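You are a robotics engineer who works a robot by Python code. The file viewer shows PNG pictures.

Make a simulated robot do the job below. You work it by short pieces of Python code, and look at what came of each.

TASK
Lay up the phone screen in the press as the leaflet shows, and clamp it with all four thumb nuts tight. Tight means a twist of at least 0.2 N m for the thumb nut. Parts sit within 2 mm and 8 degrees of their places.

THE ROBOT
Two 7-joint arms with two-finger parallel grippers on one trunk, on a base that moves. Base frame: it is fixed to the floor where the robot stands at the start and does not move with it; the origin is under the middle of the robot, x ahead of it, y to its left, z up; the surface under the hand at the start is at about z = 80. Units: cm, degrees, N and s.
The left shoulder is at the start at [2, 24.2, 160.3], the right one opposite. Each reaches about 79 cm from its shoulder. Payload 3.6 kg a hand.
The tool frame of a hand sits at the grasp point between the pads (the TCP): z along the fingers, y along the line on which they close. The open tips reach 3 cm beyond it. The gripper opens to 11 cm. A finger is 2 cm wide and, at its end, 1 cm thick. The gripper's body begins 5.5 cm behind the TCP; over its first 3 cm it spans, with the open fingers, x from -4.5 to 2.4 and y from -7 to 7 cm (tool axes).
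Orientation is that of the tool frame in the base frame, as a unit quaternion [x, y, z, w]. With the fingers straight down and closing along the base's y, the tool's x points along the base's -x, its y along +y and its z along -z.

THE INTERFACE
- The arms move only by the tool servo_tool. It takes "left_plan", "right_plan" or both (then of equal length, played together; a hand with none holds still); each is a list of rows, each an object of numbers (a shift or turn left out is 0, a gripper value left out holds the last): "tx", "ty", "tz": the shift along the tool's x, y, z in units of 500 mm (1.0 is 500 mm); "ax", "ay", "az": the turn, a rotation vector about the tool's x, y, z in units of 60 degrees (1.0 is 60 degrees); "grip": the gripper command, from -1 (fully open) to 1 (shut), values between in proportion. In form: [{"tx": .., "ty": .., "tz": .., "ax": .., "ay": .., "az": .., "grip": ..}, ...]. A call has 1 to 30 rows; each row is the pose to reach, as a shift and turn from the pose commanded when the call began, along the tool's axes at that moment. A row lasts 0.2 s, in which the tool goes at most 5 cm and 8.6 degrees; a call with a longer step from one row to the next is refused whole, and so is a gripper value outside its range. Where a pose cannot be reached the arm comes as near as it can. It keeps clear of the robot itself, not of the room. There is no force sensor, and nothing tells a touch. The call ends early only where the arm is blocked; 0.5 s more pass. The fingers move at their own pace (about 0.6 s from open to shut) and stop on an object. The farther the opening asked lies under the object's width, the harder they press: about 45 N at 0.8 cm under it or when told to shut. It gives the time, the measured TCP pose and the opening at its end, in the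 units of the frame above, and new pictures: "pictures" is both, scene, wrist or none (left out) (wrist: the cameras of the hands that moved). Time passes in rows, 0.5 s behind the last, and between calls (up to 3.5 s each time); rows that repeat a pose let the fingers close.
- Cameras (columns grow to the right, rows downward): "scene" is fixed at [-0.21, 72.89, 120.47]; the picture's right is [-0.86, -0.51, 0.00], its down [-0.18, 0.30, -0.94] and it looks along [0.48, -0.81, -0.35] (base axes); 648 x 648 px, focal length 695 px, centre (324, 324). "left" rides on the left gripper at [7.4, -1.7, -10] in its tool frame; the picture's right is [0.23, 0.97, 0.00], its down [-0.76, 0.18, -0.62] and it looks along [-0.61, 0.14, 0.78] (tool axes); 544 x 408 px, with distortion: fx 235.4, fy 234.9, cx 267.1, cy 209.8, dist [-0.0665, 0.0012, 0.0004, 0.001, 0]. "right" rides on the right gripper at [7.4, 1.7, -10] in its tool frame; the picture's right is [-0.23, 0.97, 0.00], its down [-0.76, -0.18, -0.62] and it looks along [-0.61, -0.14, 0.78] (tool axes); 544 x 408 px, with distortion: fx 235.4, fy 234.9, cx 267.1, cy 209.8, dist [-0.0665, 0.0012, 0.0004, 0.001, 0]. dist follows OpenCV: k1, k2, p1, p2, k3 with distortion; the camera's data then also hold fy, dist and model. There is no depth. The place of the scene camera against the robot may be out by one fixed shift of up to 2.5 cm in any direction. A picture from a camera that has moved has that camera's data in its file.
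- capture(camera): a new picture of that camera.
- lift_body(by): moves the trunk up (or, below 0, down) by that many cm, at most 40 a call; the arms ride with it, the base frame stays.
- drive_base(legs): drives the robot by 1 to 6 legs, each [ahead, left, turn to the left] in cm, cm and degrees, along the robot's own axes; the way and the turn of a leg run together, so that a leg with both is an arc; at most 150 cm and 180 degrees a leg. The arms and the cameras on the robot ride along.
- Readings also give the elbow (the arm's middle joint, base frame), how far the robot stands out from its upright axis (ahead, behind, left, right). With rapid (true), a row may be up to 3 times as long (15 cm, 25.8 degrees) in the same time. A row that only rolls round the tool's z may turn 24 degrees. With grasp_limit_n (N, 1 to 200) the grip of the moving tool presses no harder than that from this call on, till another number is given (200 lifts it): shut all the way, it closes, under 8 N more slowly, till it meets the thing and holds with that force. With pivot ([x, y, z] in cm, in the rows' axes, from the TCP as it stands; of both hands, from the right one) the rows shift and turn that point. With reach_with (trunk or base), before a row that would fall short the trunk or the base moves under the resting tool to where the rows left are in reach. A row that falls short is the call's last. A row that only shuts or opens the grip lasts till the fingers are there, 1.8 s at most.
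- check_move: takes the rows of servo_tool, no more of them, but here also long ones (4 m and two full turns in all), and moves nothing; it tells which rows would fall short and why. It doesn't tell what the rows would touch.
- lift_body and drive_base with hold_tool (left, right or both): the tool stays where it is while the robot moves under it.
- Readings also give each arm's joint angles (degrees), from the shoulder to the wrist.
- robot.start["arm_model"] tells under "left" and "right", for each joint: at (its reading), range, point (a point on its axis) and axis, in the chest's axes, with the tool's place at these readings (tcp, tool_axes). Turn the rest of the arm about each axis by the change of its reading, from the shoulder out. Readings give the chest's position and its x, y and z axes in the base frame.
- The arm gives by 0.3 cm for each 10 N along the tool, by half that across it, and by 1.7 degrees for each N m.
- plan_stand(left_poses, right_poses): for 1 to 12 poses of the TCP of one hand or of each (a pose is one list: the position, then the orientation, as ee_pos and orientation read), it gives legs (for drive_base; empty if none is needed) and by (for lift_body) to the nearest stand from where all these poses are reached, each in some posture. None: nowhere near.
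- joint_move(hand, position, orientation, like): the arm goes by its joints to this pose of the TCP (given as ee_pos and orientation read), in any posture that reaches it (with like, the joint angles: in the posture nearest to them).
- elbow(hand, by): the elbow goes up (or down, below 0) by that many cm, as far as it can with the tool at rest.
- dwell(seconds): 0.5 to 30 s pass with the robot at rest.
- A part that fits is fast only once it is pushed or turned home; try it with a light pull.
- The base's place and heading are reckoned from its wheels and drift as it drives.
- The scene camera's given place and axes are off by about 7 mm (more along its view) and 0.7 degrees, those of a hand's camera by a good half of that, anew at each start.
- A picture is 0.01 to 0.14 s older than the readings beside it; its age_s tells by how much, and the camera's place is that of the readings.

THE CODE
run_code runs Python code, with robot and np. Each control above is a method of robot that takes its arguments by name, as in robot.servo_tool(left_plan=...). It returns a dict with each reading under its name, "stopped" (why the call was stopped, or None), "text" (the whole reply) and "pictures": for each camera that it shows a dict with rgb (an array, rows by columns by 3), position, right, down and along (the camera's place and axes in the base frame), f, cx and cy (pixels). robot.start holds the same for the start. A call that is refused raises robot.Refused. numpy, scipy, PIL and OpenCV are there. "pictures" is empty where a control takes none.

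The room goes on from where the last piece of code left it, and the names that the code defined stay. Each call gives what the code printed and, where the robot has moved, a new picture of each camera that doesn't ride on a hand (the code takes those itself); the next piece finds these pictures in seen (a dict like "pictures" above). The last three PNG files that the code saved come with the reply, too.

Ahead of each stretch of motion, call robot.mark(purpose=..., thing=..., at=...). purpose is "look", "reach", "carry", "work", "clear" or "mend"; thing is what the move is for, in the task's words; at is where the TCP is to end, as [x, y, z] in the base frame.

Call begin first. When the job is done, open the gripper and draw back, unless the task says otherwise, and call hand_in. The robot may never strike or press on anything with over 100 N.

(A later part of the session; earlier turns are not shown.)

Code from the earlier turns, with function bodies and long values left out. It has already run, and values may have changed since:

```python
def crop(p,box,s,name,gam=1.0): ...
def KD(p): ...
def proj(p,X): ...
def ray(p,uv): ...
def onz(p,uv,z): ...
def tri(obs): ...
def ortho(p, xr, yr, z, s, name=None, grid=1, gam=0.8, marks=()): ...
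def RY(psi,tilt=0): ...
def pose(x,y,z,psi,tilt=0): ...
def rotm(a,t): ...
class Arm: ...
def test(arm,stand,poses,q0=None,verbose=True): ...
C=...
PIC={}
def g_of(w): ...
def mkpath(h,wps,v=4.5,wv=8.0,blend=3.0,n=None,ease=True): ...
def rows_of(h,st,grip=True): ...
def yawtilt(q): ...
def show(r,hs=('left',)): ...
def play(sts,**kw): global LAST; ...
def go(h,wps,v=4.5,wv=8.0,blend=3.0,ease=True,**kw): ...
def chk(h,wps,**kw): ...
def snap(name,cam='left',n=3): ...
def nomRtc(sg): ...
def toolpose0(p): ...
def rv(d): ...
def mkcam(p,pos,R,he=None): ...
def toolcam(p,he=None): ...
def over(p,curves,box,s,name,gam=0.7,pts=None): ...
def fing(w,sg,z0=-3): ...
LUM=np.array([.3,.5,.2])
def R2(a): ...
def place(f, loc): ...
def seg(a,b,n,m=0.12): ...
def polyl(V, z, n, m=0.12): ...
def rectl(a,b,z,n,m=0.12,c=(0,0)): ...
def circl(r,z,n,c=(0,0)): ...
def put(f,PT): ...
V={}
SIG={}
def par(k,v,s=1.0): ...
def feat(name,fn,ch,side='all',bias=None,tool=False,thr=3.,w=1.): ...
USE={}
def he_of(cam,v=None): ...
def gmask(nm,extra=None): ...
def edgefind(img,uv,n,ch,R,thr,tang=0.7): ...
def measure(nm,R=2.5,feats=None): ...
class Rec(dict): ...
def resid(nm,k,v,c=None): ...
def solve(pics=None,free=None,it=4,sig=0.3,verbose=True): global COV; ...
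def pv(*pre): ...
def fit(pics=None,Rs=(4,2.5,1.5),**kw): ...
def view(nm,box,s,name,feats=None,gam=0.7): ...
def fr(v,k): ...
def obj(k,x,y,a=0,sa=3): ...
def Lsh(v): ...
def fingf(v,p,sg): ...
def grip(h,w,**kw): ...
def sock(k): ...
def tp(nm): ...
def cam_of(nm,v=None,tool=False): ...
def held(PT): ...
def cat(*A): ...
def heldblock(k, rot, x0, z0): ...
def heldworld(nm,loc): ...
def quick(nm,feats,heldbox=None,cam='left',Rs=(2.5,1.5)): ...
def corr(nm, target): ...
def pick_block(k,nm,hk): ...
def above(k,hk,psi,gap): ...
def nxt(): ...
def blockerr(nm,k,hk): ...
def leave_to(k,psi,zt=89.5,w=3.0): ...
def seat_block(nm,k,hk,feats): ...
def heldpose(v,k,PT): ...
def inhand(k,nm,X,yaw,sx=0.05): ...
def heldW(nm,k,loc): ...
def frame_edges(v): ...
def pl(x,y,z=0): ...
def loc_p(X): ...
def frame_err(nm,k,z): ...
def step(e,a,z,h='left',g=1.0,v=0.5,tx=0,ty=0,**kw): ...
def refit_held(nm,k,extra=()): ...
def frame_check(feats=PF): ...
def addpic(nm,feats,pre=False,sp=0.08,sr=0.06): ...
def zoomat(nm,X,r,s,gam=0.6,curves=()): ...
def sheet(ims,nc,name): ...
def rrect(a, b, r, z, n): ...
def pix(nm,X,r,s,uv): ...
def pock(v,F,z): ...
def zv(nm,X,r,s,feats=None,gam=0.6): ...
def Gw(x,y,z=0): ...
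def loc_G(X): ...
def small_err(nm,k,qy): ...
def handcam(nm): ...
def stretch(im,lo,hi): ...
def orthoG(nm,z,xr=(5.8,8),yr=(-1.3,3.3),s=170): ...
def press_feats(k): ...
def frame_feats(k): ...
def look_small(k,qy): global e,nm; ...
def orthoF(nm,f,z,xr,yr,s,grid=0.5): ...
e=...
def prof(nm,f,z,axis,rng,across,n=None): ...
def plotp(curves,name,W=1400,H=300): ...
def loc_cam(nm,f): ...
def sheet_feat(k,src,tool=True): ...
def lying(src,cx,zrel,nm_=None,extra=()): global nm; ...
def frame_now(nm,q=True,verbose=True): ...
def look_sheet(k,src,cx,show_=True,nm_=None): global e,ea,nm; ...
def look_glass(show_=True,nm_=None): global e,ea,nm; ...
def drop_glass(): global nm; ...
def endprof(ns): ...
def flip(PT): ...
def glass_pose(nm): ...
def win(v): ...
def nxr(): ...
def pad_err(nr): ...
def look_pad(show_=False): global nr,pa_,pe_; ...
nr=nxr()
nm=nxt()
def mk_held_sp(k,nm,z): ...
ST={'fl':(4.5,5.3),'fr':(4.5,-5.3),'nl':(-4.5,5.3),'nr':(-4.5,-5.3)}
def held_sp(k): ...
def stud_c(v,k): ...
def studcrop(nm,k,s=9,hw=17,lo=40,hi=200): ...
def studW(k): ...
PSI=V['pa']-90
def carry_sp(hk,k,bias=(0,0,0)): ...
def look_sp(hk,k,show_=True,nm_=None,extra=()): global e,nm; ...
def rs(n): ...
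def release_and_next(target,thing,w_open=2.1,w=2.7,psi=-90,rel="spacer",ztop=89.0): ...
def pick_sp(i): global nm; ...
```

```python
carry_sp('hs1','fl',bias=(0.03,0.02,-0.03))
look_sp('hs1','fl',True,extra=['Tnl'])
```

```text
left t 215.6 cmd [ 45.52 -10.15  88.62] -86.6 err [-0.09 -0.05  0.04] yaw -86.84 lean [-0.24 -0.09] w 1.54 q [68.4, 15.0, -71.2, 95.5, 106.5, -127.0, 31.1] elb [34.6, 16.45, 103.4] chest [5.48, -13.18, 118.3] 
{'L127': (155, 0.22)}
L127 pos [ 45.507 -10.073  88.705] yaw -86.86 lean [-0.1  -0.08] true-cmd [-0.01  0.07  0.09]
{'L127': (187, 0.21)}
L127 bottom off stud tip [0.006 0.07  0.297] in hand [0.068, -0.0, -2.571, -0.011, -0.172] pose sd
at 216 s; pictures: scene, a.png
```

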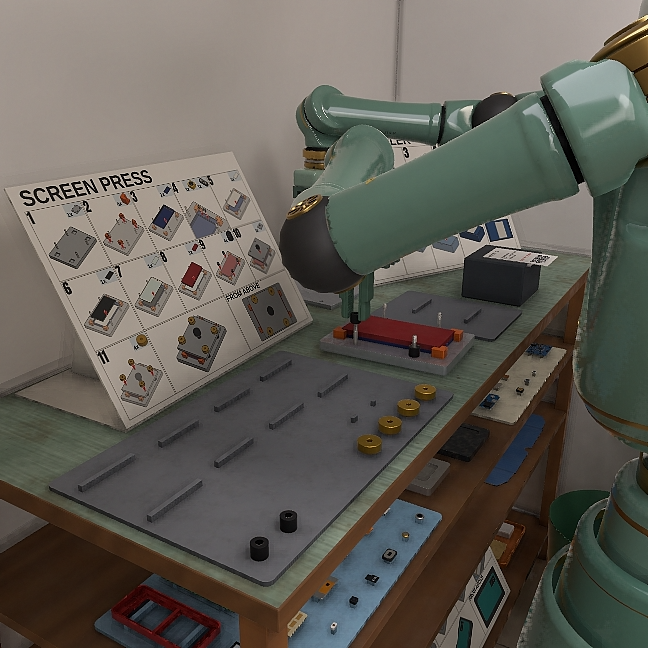

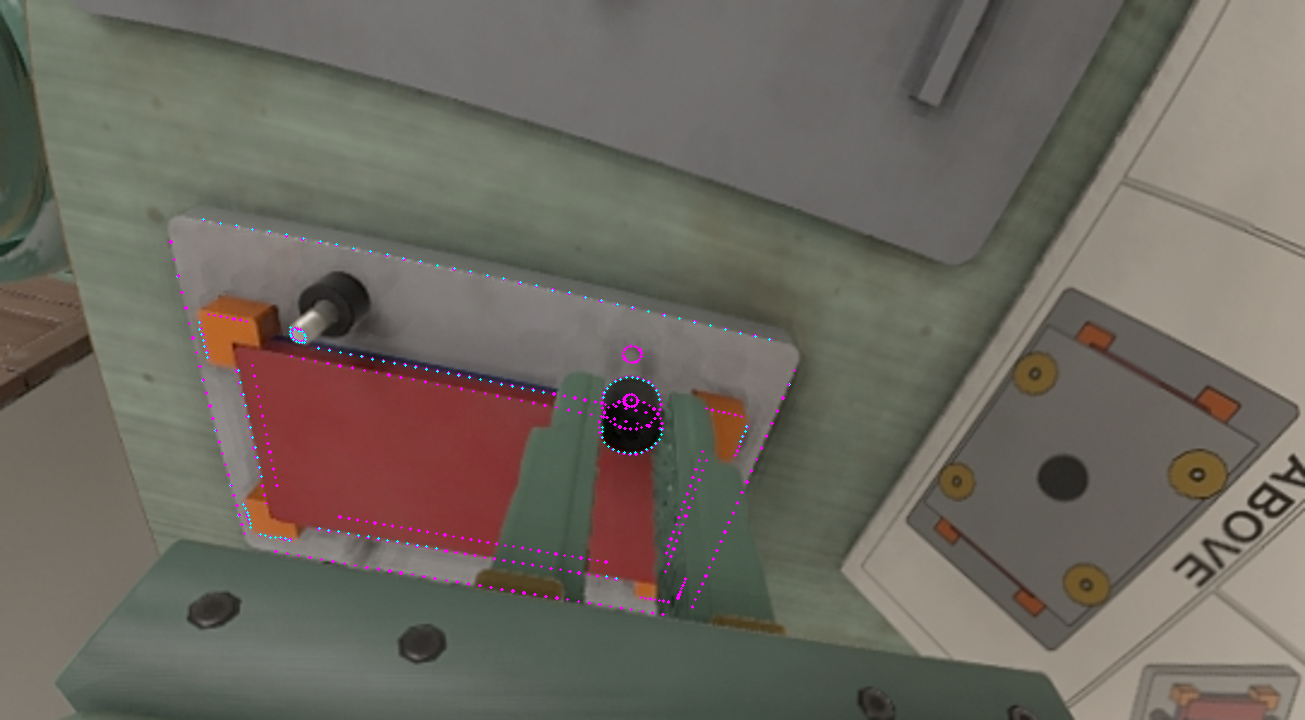

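```python
def insert_sp(hk,k,extra):
    go('left',[dict(dp=[-e[0]*0.7,-e[1]*0.7,-0.2],blend=0.1),dict(dp=[0,0,-e[2]-0.35+0.2])],v=0.35)
    look_sp(hk,k,False,extra=extra)
    if e[2]<-0.2 and np.hypot(*e[:2])<0.16:
        go('left',[dict(dp=[-e[0]*0.5,-e[1]*0.5,-0.4],v=0.6,blend=0.2),dict(dp=[0,0,(81.80-V['stz'])-e[2]+0.4],v=0.9)])
        look_sp(hk,k,True,extra=extra); return True
    return False
insert_sp('hs1','fl',['Tnl'])
```

```text
left t 216.6 cmd [ 45.52 -10.2   87.97] -86.6 err [-0.06 -0.14  0.25] yaw -86.92 lean [-0.08 -0.08] w 1.54 q [67.5, 14.9, -71.2, 95.2, 105.1, -126.3, 30.2] elb [34.31, 16.31, 102.94] chest [5.49, -13.19, 118.3] 
{'L128': (141, 0.23)}
L128 pos [ 45.503 -10.127  88.09 ] yaw -86.95 lean [-0.11 -0.09] true-cmd [-0.01  0.07  0.12]
{'L128': (172, 0.23)}
L128 bottom off stud tip [ 0.003  0.014 -0.319] in hand [0.07, 0.002, -2.572, -0.016, -0.19] pose sd 
left t 217.6 cmd [ 45.52 -10.2   85.53] -86.6 err [-0.04 -0.01 -0.08] yaw -86.84 lean [-0.16 -0.17] w 1.54 q [64.2, 14.3, -71.0, 93.0, 99.8, -123.5, 26.4] elb [33.23, 15.69, 101.27] chest [5.49, -13.18, 118.3] 
{'L129': (108, 0.23)}
L129 pos [ 45.49  -10.165  85.44 ] yaw -86.87 lean [-0.21 -0.11] true-cmd [-0.03  0.04 -0.09]
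{'L129': (132, 0.2)}
L129 bottom off stud tip [-0.019 -0.019 -2.956] in hand [0.066, -0.0, -2.558, -0.014, -0.083] pose sd
at 218 s; pictures: scene, a.png
```

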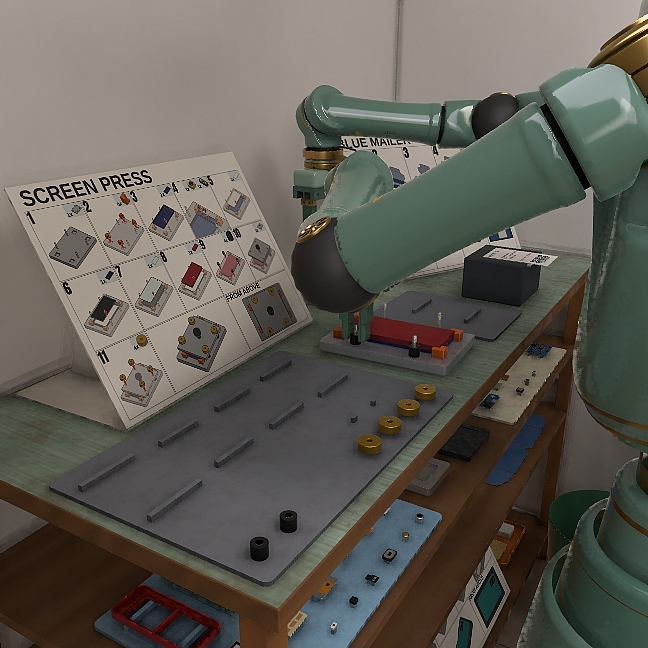

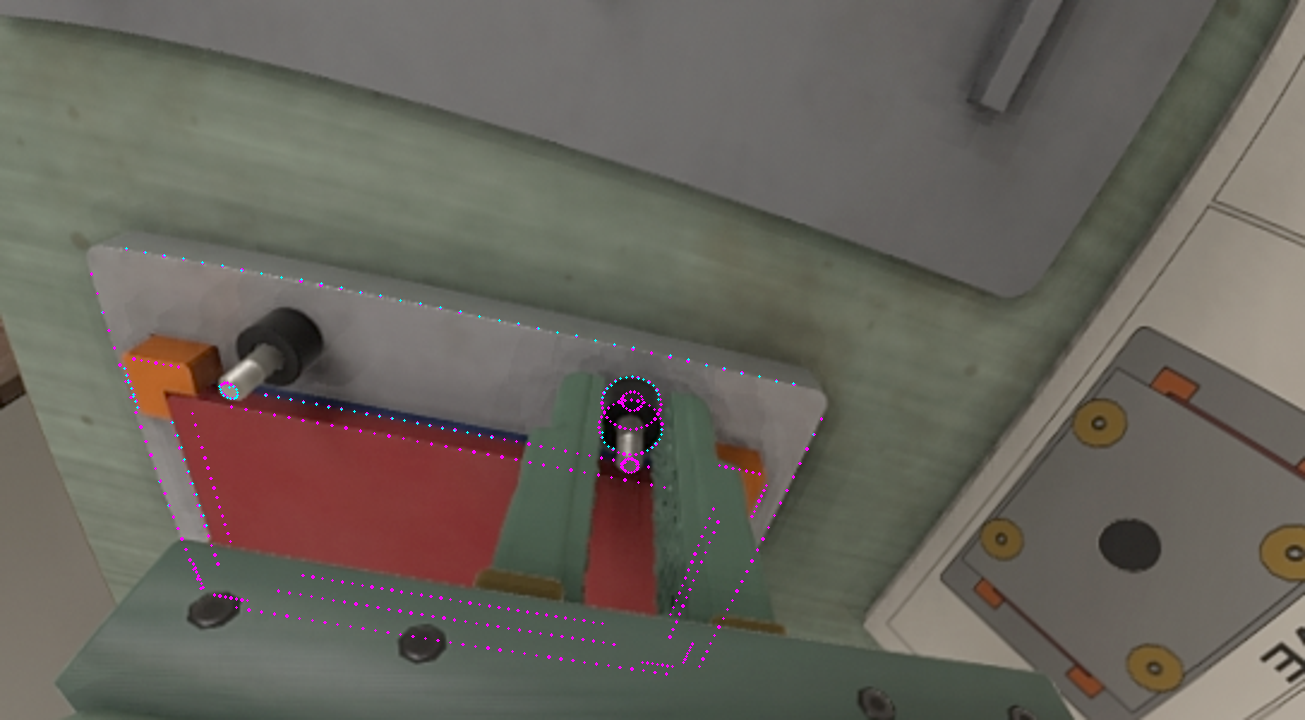

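```python
print([ (j.get('range')) for j in robot.start['arm_model']['left']['joints']] if 'joints' in robot.start['arm_model']['left'] else robot.start['arm_model']['left'].keys())
chk('left',[dict(dp=[0,0,4]),dict(p=[30.72,33.57,89.5],psi=-90),dict(p=[30.72,33.57,84.2])])
release_and_next([V['s2x']-0.1,V['s2y']-0.05,84.22],"spacer")
pick_sp(2)
```

```text
dict_keys(['at', 'range', 'point', 'axis', 'slides', 'tcp', 'tool_axes'])
every row is in reach
left t 218.2 cmd [ 45.52 -10.2   85.53] -86.6 err [-0.05  0.05 -0.02] yaw -86.84 lean [-0.32 -0.17] w 2.12 q [64.3, 14.3, -71.0, 92.8, 99.9, -123.5, 26.3] elb [33.43, 15.99, 101.47] chest [5.48, -13.18, 118.3] 
left t 221.9 cmd [30.62 29.13 84.22] -90.0 err [0.08 0.13 0.05] yaw -90.16 lean [ 0.16 -0.  ] w 2.71 q [32.2, 92.9, -57.0, 124.9, 91.6, -72.2, -32.3] elb [9.63, 41.98, 118.22] chest [5.52, -13.31, 118.33] 
{'L130': (47, 0.17)}
L130 pos [30.771 29.19  84.321] yaw -90.17 lean [ 0.06 -0.11] true-cmd [0.15 0.06 0.1 ]
to go [-0.05 -0.01 -0.12]
left t 223.0 cmd [30.62 29.13 84.22] -90.0 err [0.13 0.12 0.03] yaw -90.16 lean [0. 0.] w 1.52 q [32.3, 92.7, -56.9, 124.7, 91.9, -72.5, -32.4] elb [9.15, 42.3, 117.75] chest [5.51, -13.33, 118.33] 
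{'L131': (31, 0.13)}
{'x': -0.005, 'y': -0.008, 'z': -2.607, 'r': -0.02, 'p': -0.135}
at 223 s; pictures: scene, b.png
```

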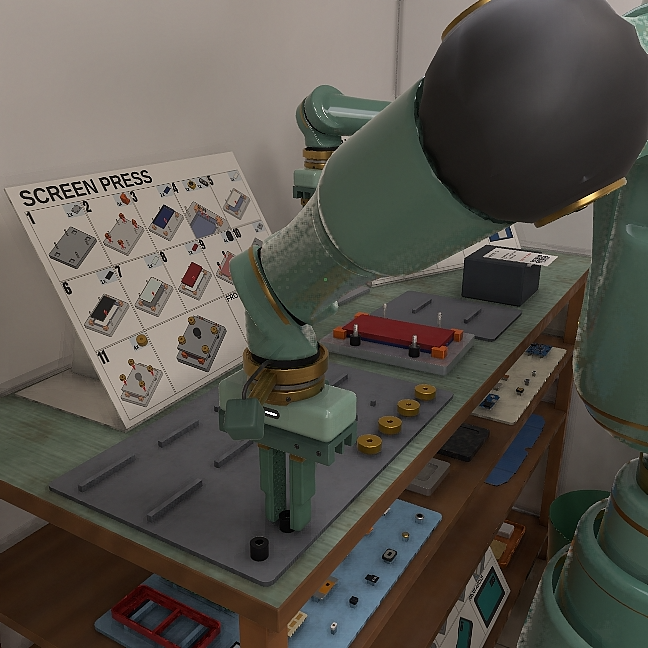

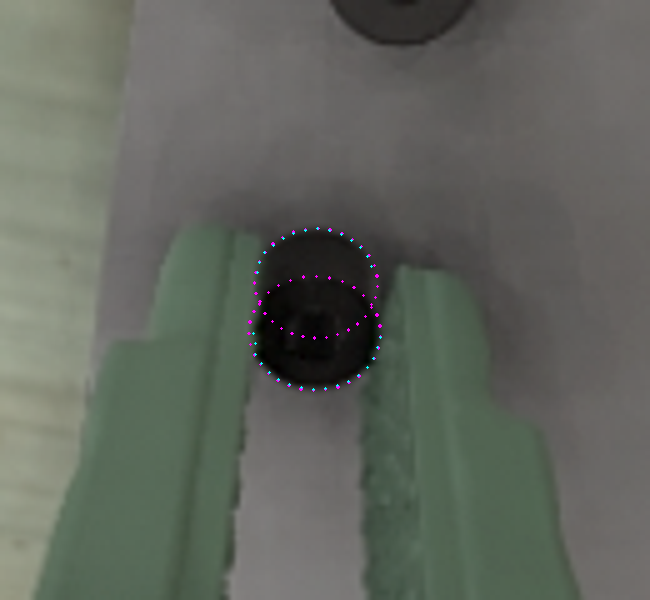

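```python
S=studW('nr'); chk('left',[dict(dp=[0,0,6]),dict(p=[S[0],S[1],90.6],psi=PSI),dict(p=[S[0],S[1],85.5])])
carry_sp('hs2','nr',bias=(0.04,-0.02,-0.05))
look_sp('hs2','nr',True,extra=['Tfr'])
```

```text
every row is in reach
left t 226.5 cmd [ 37.21 -21.37  88.64] -86.6 err [-0.08  0.13 -0.04] yaw -87.08 lean [0.08 0.08] w 1.52 q [66.4, -1.9, -77.6, 94.7, 105.6, -131.1, 49.8] elb [34.13, 7.0, 102.16] chest [5.48, -13.28, 118.31] 
{'L132': (212, 0.18)}
L132 pos [ 37.071 -21.193  88.556] yaw -86.97 lean [ 0.05 -0.1 ] true-cmd [-0.14  0.18 -0.09]
{'L132': (243, 0.18)}
L132 bottom off stud tip [-0.094  0.125  0.106] in hand [0.018, -0.007, -2.613, 0.001, -0.163] pose sd
at 227 s; pictures: scene, a.png
```

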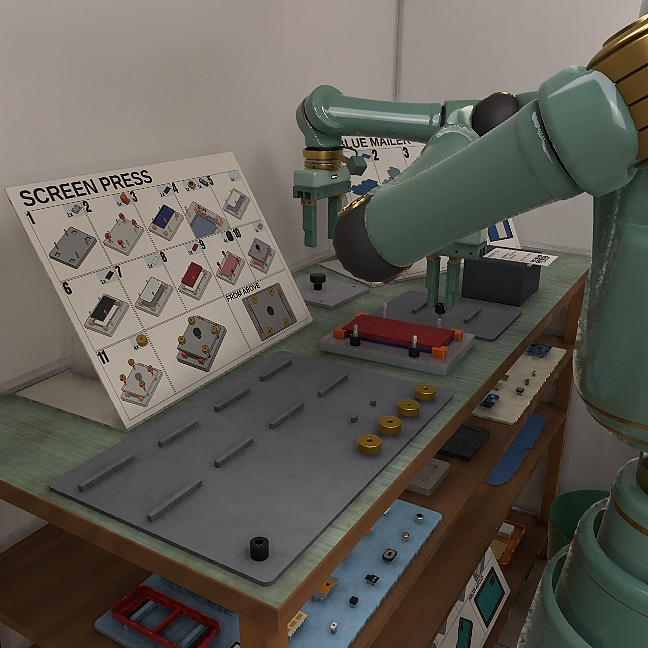

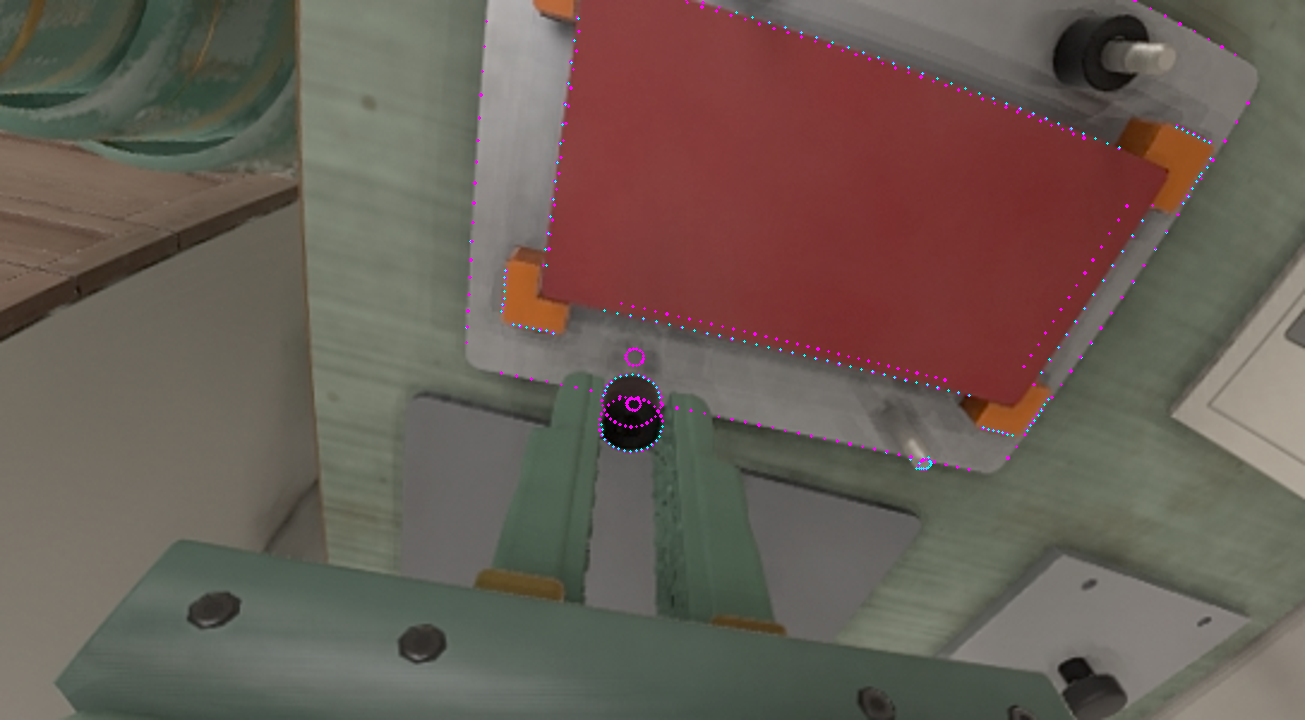

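```python
def insert_sp(hk,k,extra):
    d1=min(0.2,max(e[2]-0.12,0))
    go('left',[dict(dp=[-e[0]*0.8,-e[1]*0.8,-d1],blend=0.03,v=0.18 if np.hypot(*e[:2])>0.1 else 0.35),dict(dp=[0,0,-e[2]-0.35+d1])],v=0.35)
    look_sp(hk,k,False,extra=extra)
    if e[2]<-0.2 and np.hypot(*e[:2])<0.16:
        go('left',[dict(dp=[-e[0]*0.5,-e[1]*0.5,-0.4],v=0.6,blend=0.2),dict(dp=[0,0,(81.85-V['stz'])-e[2]+0.4],v=0.9)])
        look_sp(hk,k,True,extra=extra); return True
    return False
insert_sp('hs2','nr',['Tfr'])
```

```text
left t 227.5 cmd [ 37.29 -21.47  88.19] -86.6 err [-0.12 -0.02 -0.13] yaw -87.08 lean [0. 0.] w 1.52 q [65.9, -2.3, -77.4, 93.7, 104.6, -130.6, 48.7] elb [34.03, 6.72, 102.03] chest [5.48, -13.29, 118.31] 
{'L133': (205, 0.18)}
L133 pos [ 37.246 -21.407  88.195] yaw -86.97 lean [-0.   -0.12] true-cmd [-0.04  0.06  0.01]
{'L133': (234, 0.17)}
L133 bottom off stud tip [ 0.074 -0.077 -0.25 ] in hand [0.005, -0.009, -2.608, -0.001, -0.098] pose sd 
left t 228.6 cmd [ 37.25 -21.43  85.73] -86.6 err [-0.06  0.03 -0.05] yaw -87.08 lean [0.08 0.08] w 1.52 q [62.4, -2.2, -77.7, 91.9, 99.1, -128.1, 44.9] elb [32.69, 6.9, 100.37] chest [5.46, -13.28, 118.31] 
{'L134': (186, 0.18)}
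L134 pos [ 37.225 -21.357  85.694] yaw -86.95 lean [ 0.02 -0.03] true-cmd [-0.02  0.07 -0.04]
{'L134': (206, 0.19)}
L134 bottom off stud tip [ 0.067 -0.119 -2.711] in hand [0.108, -0.001, -2.568, -0.046, 0.037] pose sd
at 229 s; pictures: scene, a.png
```

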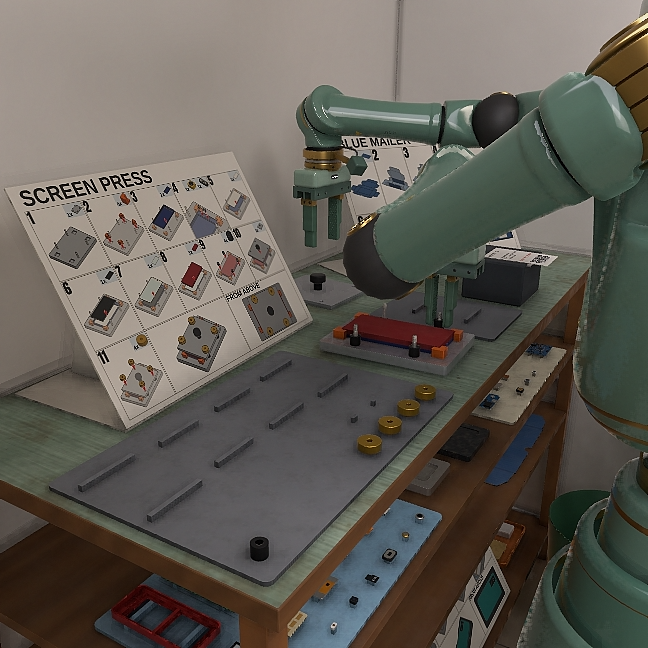

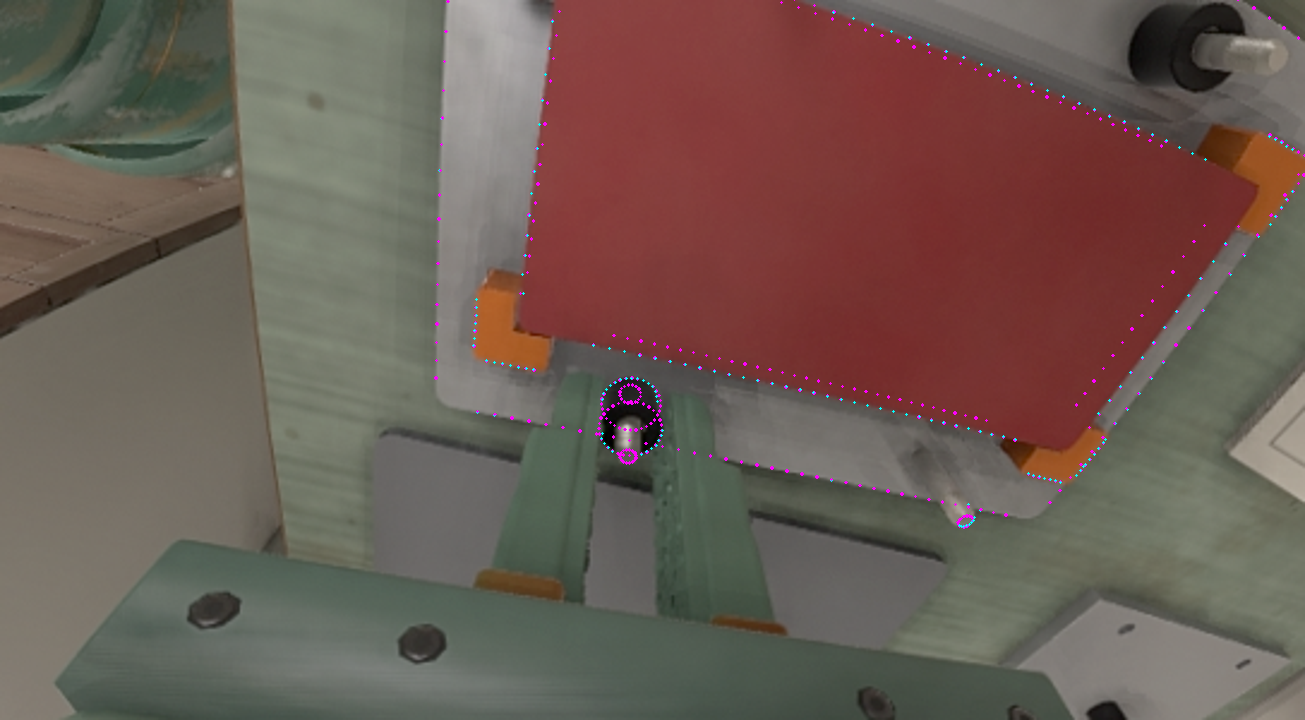

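```python
release_and_next([V['s3x']-0.12,V['s3y']-0.06,84.15],"spacer")
pick_sp(3)
crop(seen['scene'],(315,300,485,375),6,'a.png',gam=0.8)
```

```text
left t 229.2 cmd [ 37.25 -21.43  85.73] -86.6 err [0.01 0.03 0.01] yaw -86.27 lean [0.08 0.08] w 2.13 q [62.5, -2.0, -77.8, 92.1, 99.3, -128.1, 45.5] elb [32.91, 6.75, 100.4] chest [5.49, -13.28, 118.31] 
left t 233.3 cmd [30.6  33.51 84.15] -90.0 err [-0.03  0.03  0.01] yaw -89.84 lean [ 0.08 -0.08] w 2.73 q [28.5, 96.9, -55.6, 118.8, 95.4, -65.5, -43.8] elb [8.47, 42.42, 120.12] chest [5.47, -13.25, 118.33] 
{'L135': (23, 0.18)}
L135 pos [30.613 33.538 84.29 ] yaw -90.0 lean [-0.06 -0.16] true-cmd [0.01 0.03 0.14]
to go [ 0.11  0.03 -0.09]
left t 234.6 cmd [30.6  33.51 84.15] -90.0 err [-0.03  0.07  0.03] yaw -89.84 lean [0. 0.] w 1.51 q [28.5, 96.9, -55.6, 118.7, 95.5, -65.6, -43.8] elb [8.47, 42.42, 120.12] chest [5.47, -13.26, 118.33] 
{'L136': (32, 0.22)}
{'x': -0.004, 'y': -0.013, 'z': -2.581, 'r': -0.019, 'p': -0.209}
at 235 s; pictures: scene, b.png, a.png
```

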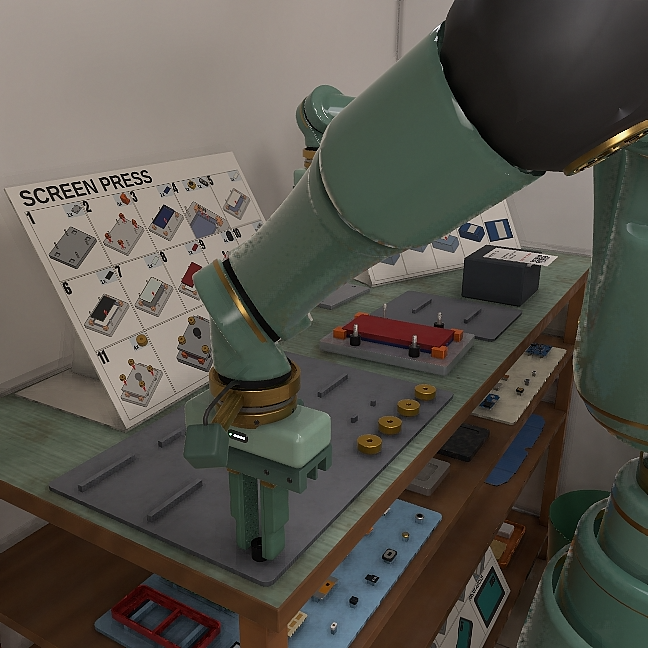

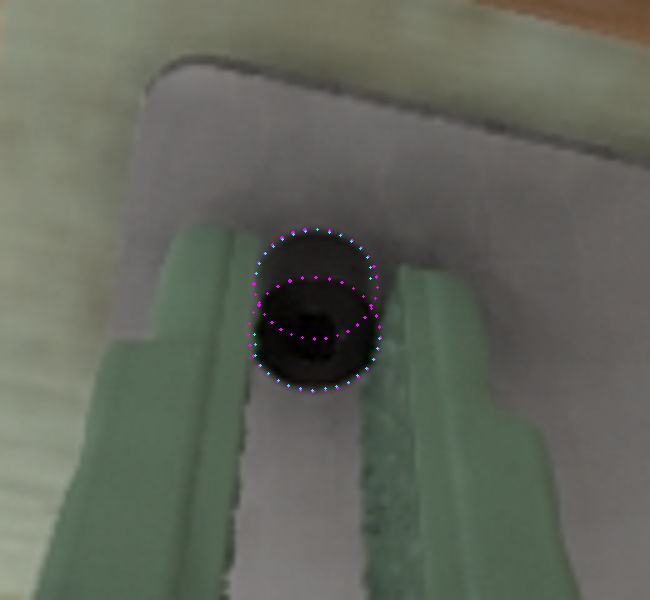

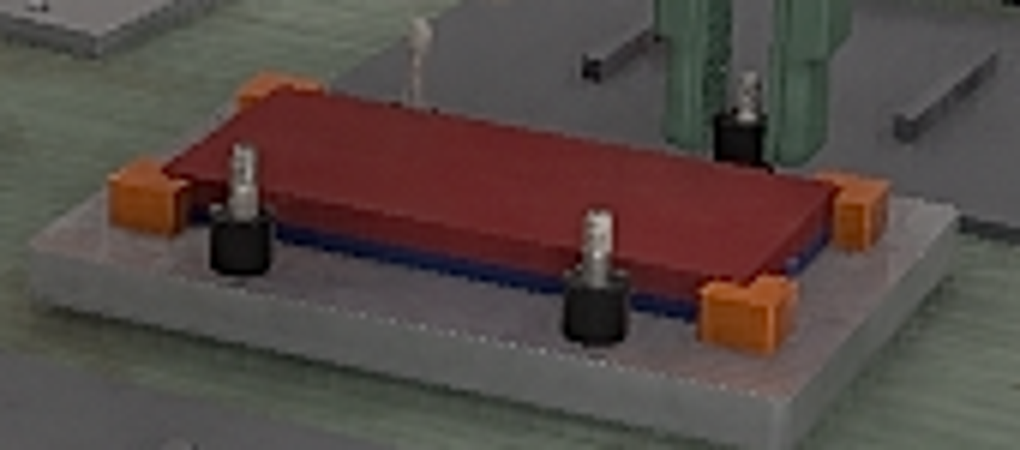

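```python
S=studW('fr'); chk('left',[dict(dp=[0,0,6]),dict(p=[S[0],S[1],90.6],psi=PSI),dict(p=[S[0],S[1],85.5])])
carry_sp('hs3','fr',bias=(0.06,-0.1,0.03))
look_sp('hs3','fr',True,extra=['Tnr'])
```

```text
every row is in reach
left t 238.5 cmd [ 46.2  -20.92  88.7 ] -86.6 err [ 0.04 -0.09  0.1 ] yaw -86.92 lean [ 0.   -0.16] w 1.51 q [68.0, -5.6, -68.6, 74.8, 99.0, -127.9, 29.2] elb [34.54, 5.14, 103.48] chest [5.49, -13.29, 118.32] 
{'L137': (163, 0.17)}
L137 pos [ 46.288 -20.897  88.86 ] yaw -86.94 lean [ 0.15 -0.3 ] true-cmd [0.09 0.02 0.16]
{'L137': (194, 0.19)}
L137 bottom off stud tip [ 0.157 -0.126  0.438] in hand [0.016, -0.013, -2.585, 0.015, -0.206] pose sd
at 238 s; pictures: scene, a.png
```

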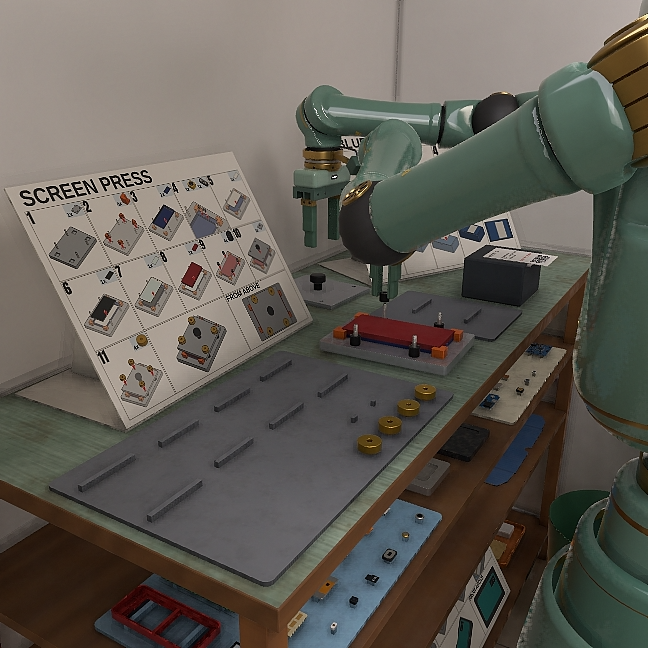

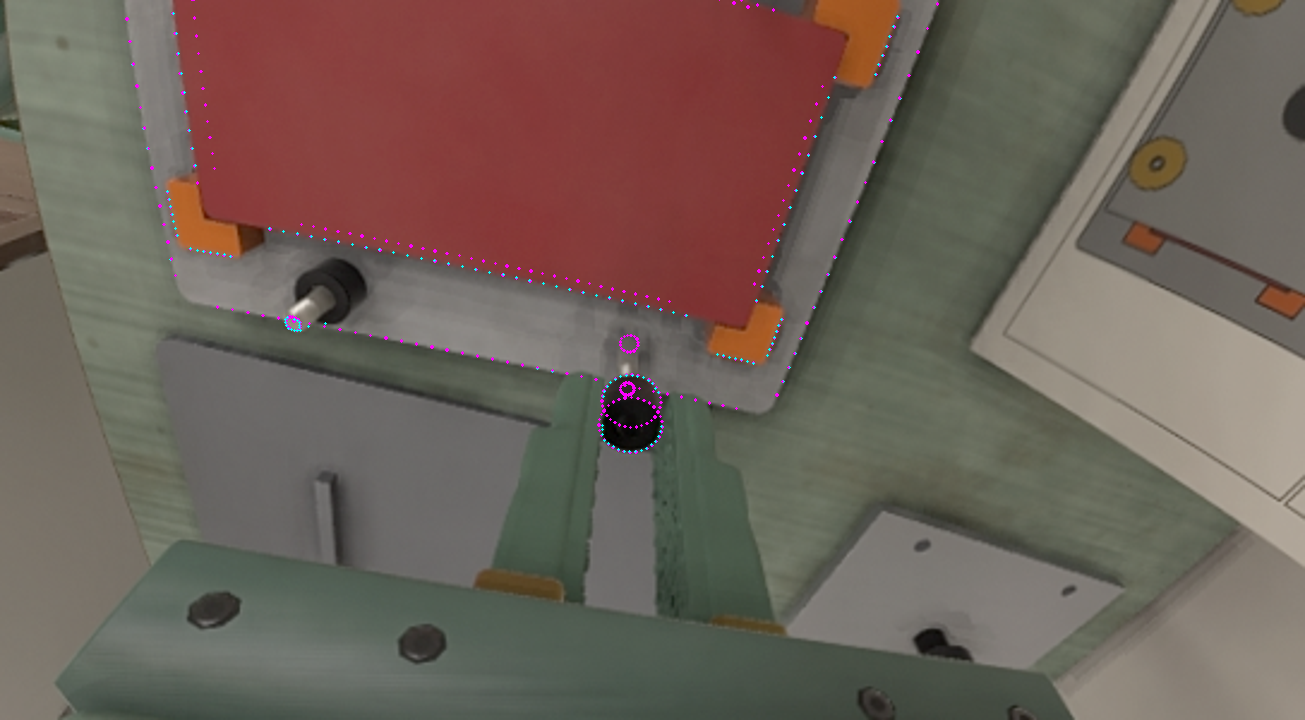

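```python
e=np.array([0.12,-0.135,e[2]-0.08])
insert_sp('hs3','fr',['Tnr'])
```

```text
left t 239.6 cmd [ 46.11 -20.81  87.99] -86.6 err [-0.04 -0.03 -0.05] yaw -86.92 lean [ 0.25 -0.24] w 1.51 q [66.9, -5.2, -68.9, 75.0, 97.5, -126.8, 28.3] elb [34.2, 5.39, 103.05] chest [5.49, -13.28, 118.32] 
{'L138': (167, 0.2)}
L138 pos [ 46.126 -20.731  87.946] yaw -86.98 lean [ 0.03 -0.28] true-cmd [ 0.02  0.08 -0.04]
{'L138': (199, 0.21)}
L138 bottom off stud tip [-0.012  0.032 -0.486] in hand [0.023, -0.013, -2.595, 0.005, -0.309] pose sd 
left t 240.7 cmd [ 46.11 -20.82  85.77] -86.6 err [ 0.03 -0.18  0.02] yaw -86.92 lean [ 0.   -0.16] w 1.51 q [64.7, -5.5, -69.2, 73.0, 93.2, -123.5, 24.7] elb [33.47, 4.95, 102.0] chest [5.49, -13.28, 118.32] 
{'L139': (155, 0.18)}
L139 pos [ 46.145 -20.747  85.78 ] yaw -87.01 lean [-0.08 -0.29] true-cmd [0.03 0.08 0.01]
{'L139': (182, 0.21)}
L139 bottom off stud tip [-2.00e-03  5.00e-03 -2.64e+00] in hand [0.035, -0.015, -2.583, -0.0, -0.228] pose sd
at 241 s; pictures: scene, a.png
```

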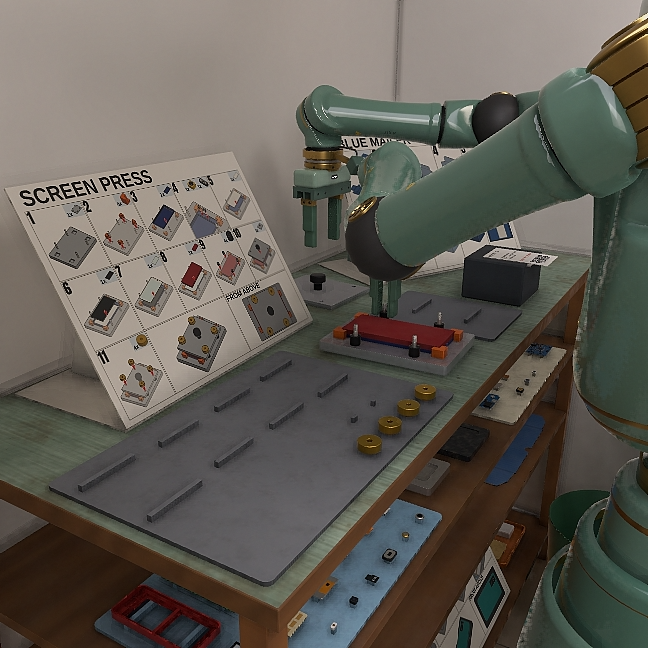

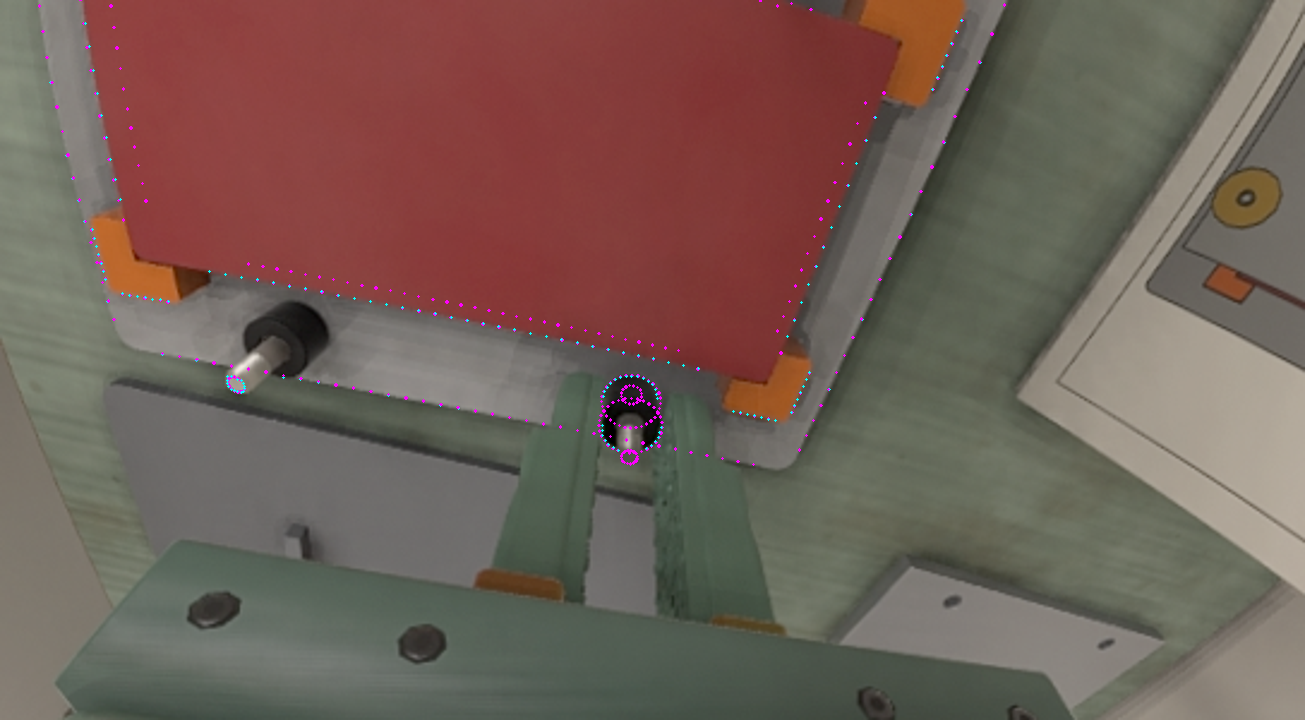

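```python
print(nr); c=cam_of(nr)
for z in (80.6,80.9):
    H=onz(c,np.array([(313.3,78.8),(196.8,108.8),(228.8,189.8)]),z); print(z,H.round(2).tolist(),np.linalg.norm(H[0]-H[1]).round(2),np.linalg.norm(H[2]-H[1]).round(2))
    print(onz(c,np.array([(322.3,37.8),(172.8,79.8),(227.3,210.3)]),z).round(2).tolist())
c2=cam_of('L137'); print(tri([(c,(313.3,78.8)),(c2,(922/2.4-.5,545/2.4-.5))])); print(tri([(c,(322.3,37.8)),(c2,(884/2.4-.5,511/2.4-.5))]))
c3=cam_of('L132'); print(tri([(c,(265,152.3)),(c3,(1097/2.4-.5,699/2.4-.5))]))
crop(PIC['L132'],(390,220,544,320),7,'a.png',gam=0.8); crop(PIC[nr],(160,25,350,220),5,'b.png',gam=0.8)
```

```text
R208
80.6 [[61.28, -26.5, 80.6], [60.62, -37.06, 80.6], [69.71, -37.68, 80.6]] 10.57 9.11
[[58.54, -25.26, 80.6], [57.77, -37.93, 80.6], [72.42, -39.01, 80.6]]
80.9 [[61.22, -26.54, 80.9], [60.57, -36.95, 80.9], [69.54, -37.56, 80.9]] 10.43 8.99
[[58.52, -25.31, 80.9], [57.75, -37.81, 80.9], [72.2, -38.88, 80.9]]
(array([ 61.26903349, -26.51697166,  80.54594706]), [array([-0.3, -0.2]), array([ 0.3, -0. ])])
(array([ 58.52953495, -25.26653286,  80.53241585]), [array([-0.3, -0.2]), array([ 0.3, -0.1])])
(array([ 65.61428429, -32.06963777,  82.77602199]), [array([0.3, 0.1]), array([-0.2,  0.1])])
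at 241 s; pictures: a.png, b.png
```

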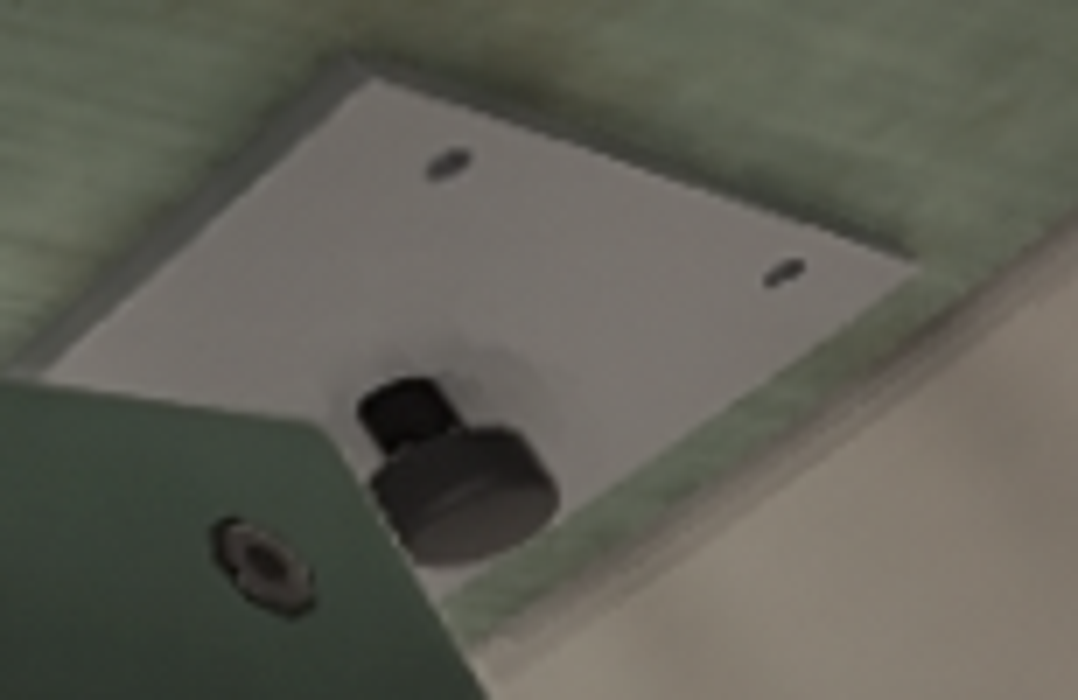

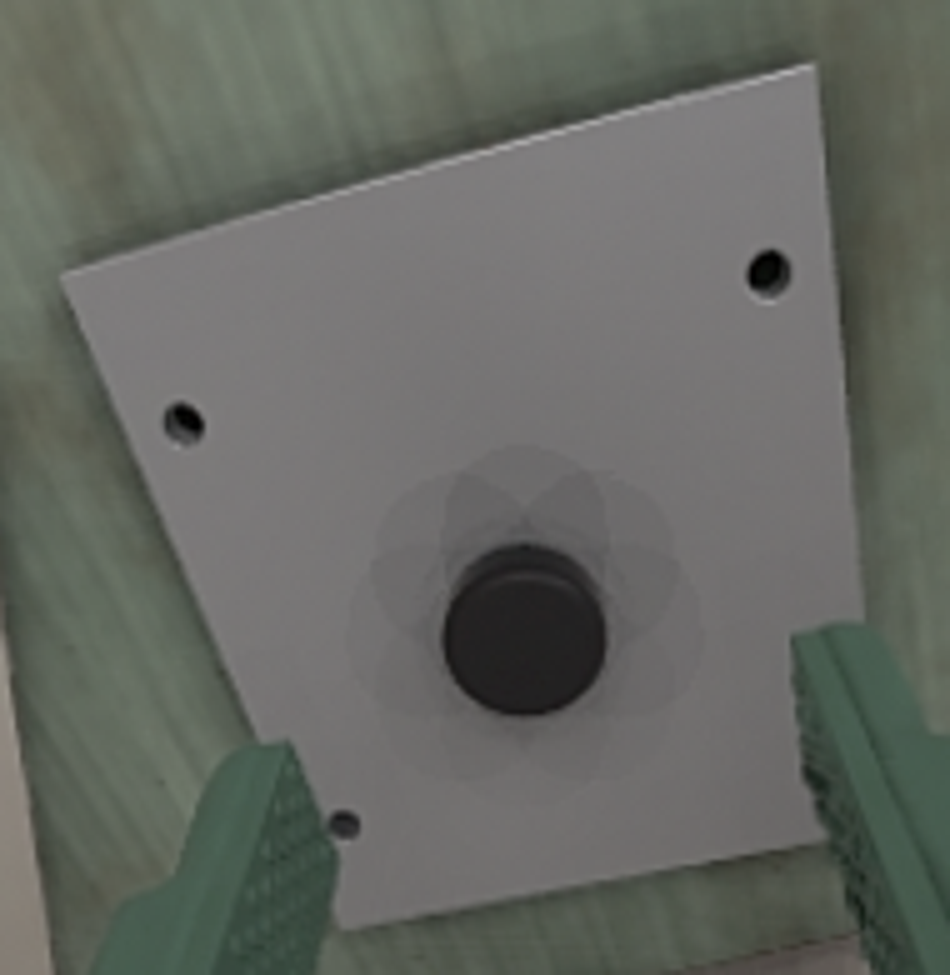

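```python
obj('U',65.48,-32.1,-3.7)
for k_,v_,s_ in (('Ul',14.6,0.3),('Uw',12.7,0.3),('Uz',80.57,0.15),('Uhr',0.37,0.05),('Kr',1.4,0.2),('Kz',83.1,0.4),('Kh',1.0,0.3),('Ksr',0.65,0.2)): par(k_,v_,s_)
def holes(v,z=0,n=14): return cat(*[circl(v['Uhr'],z,n,c=c_) for c_ in ST.values()])
feat('Ut',lambda v,p: put(fr(v,'U'),rectl(v['Ul'],v['Uw'],v['Uz'],[24,24,24,24],.05)),LUM,'near','b_U',thr=2)
feat('Uf',lambda v,p: put(fr(v,'U'),rectl(v['Ul'],v['Uw'],v['Uz'],[24,24,24,24],.05)),np.array([0.6,-0.5,0.9]),'far','b_Uf',thr=2)
feat('Uh',lambda v,p: put(fr(v,'U'),holes(v,v['Uz'])),-LUM,'all','b_Uh',thr=3)
feat('Kt',lambda v,p: put(fr(v,'U'),circl(v['Kr'],v['Kz']-0.05,36)),-LUM,'far','b_s',thr=3)
feat('Kb',lambda v,p: put(fr(v,'U'),circl(v['Kr'],v['Kz']-v['Kh'],36)),-LUM,'near','b_s',thr=3)
feat('Ks',lambda v,p: put(fr(v,'U'),circl(v['Ksr'],v['Uz'],16)),-LUM,'near','b_s',thr=3)
SIG['b_U']=0.1; SIG['b_Uf']=0.1; SIG['b_Uh']=0.1
USE[nr]=['Ut','Uf','Uh','Kt','Kb']
for n in ['L132','L133']: USE[n]=[u for u in USE[n] if u[0] not in 'UK']+['Ut','Uf','Uh','Kt','Kb','Ks']
for n in ['L137','L139']: USE[n]=[u for u in USE[n] if u[0] not in 'UK']+['Ut','Uf','Uh']+(['Ks'] if n=='L137' else [])
fit([nr,'L132','L133','L137','L139'],Rs=(5,3,2,1.3),free=lambda u:u[0] in 'UK' or u.startswith('b_U') or u.startswith(nr+'_'))
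print({k:(round(float(V[k]),3),round(float(COV[k]),3)) for k in COV if k[0] in 'UKb'}); print(tp(nr)); rs(nr)
view('L132',(390,220,544,320),7,'a.png',feats=['Ut','Uf','Uh','Kt','Kb','Ks']); view(nr,(160,25,350,220),5,'b.png')
```

```text
{'R208': (141, 0.17), 'L132': (341, 0.18), 'L133': (327, 0.18), 'L137': (274, 0.22), 'L139': (250, 0.23)}
{'Kh': (1.164, 0.032), 'Kr': (1.459, 0.01), 'Ksr': (0.742, 0.02), 'Kz': (83.407, 0.021), 'Ua': (-3.605, 0.061), 'Uhr': (0.36, 0.011), 'Ul': (14.808, 0.028), 'Uw': (12.8, 0.025), 'Ux': (65.353, 0.03), 'Uy': (-32.047, 0.018), 'Uz': (80.657, 0.02), 'b_U': (0.027, 0.083), 'b_Uf': (0.111, 0.073), 'b_Uh': (-0.041, 0.082)}
(array([ 63.9064905 , -31.15995758,  92.93840059]), np.float64(-3.9019532333387494), array([ 0.13279093, -0.060699  ]))
R208 {'Ut': (24, 0.09, 0.1), 'Uf': (51, -0.02, 0.13), 'Uh': (30, -0.04, 0.24), 'Kt': (20, 0.06, 0.14), 'Kb': (16, -0.11, 0.29)}
at 241 s; pictures: a.png, b.png
```

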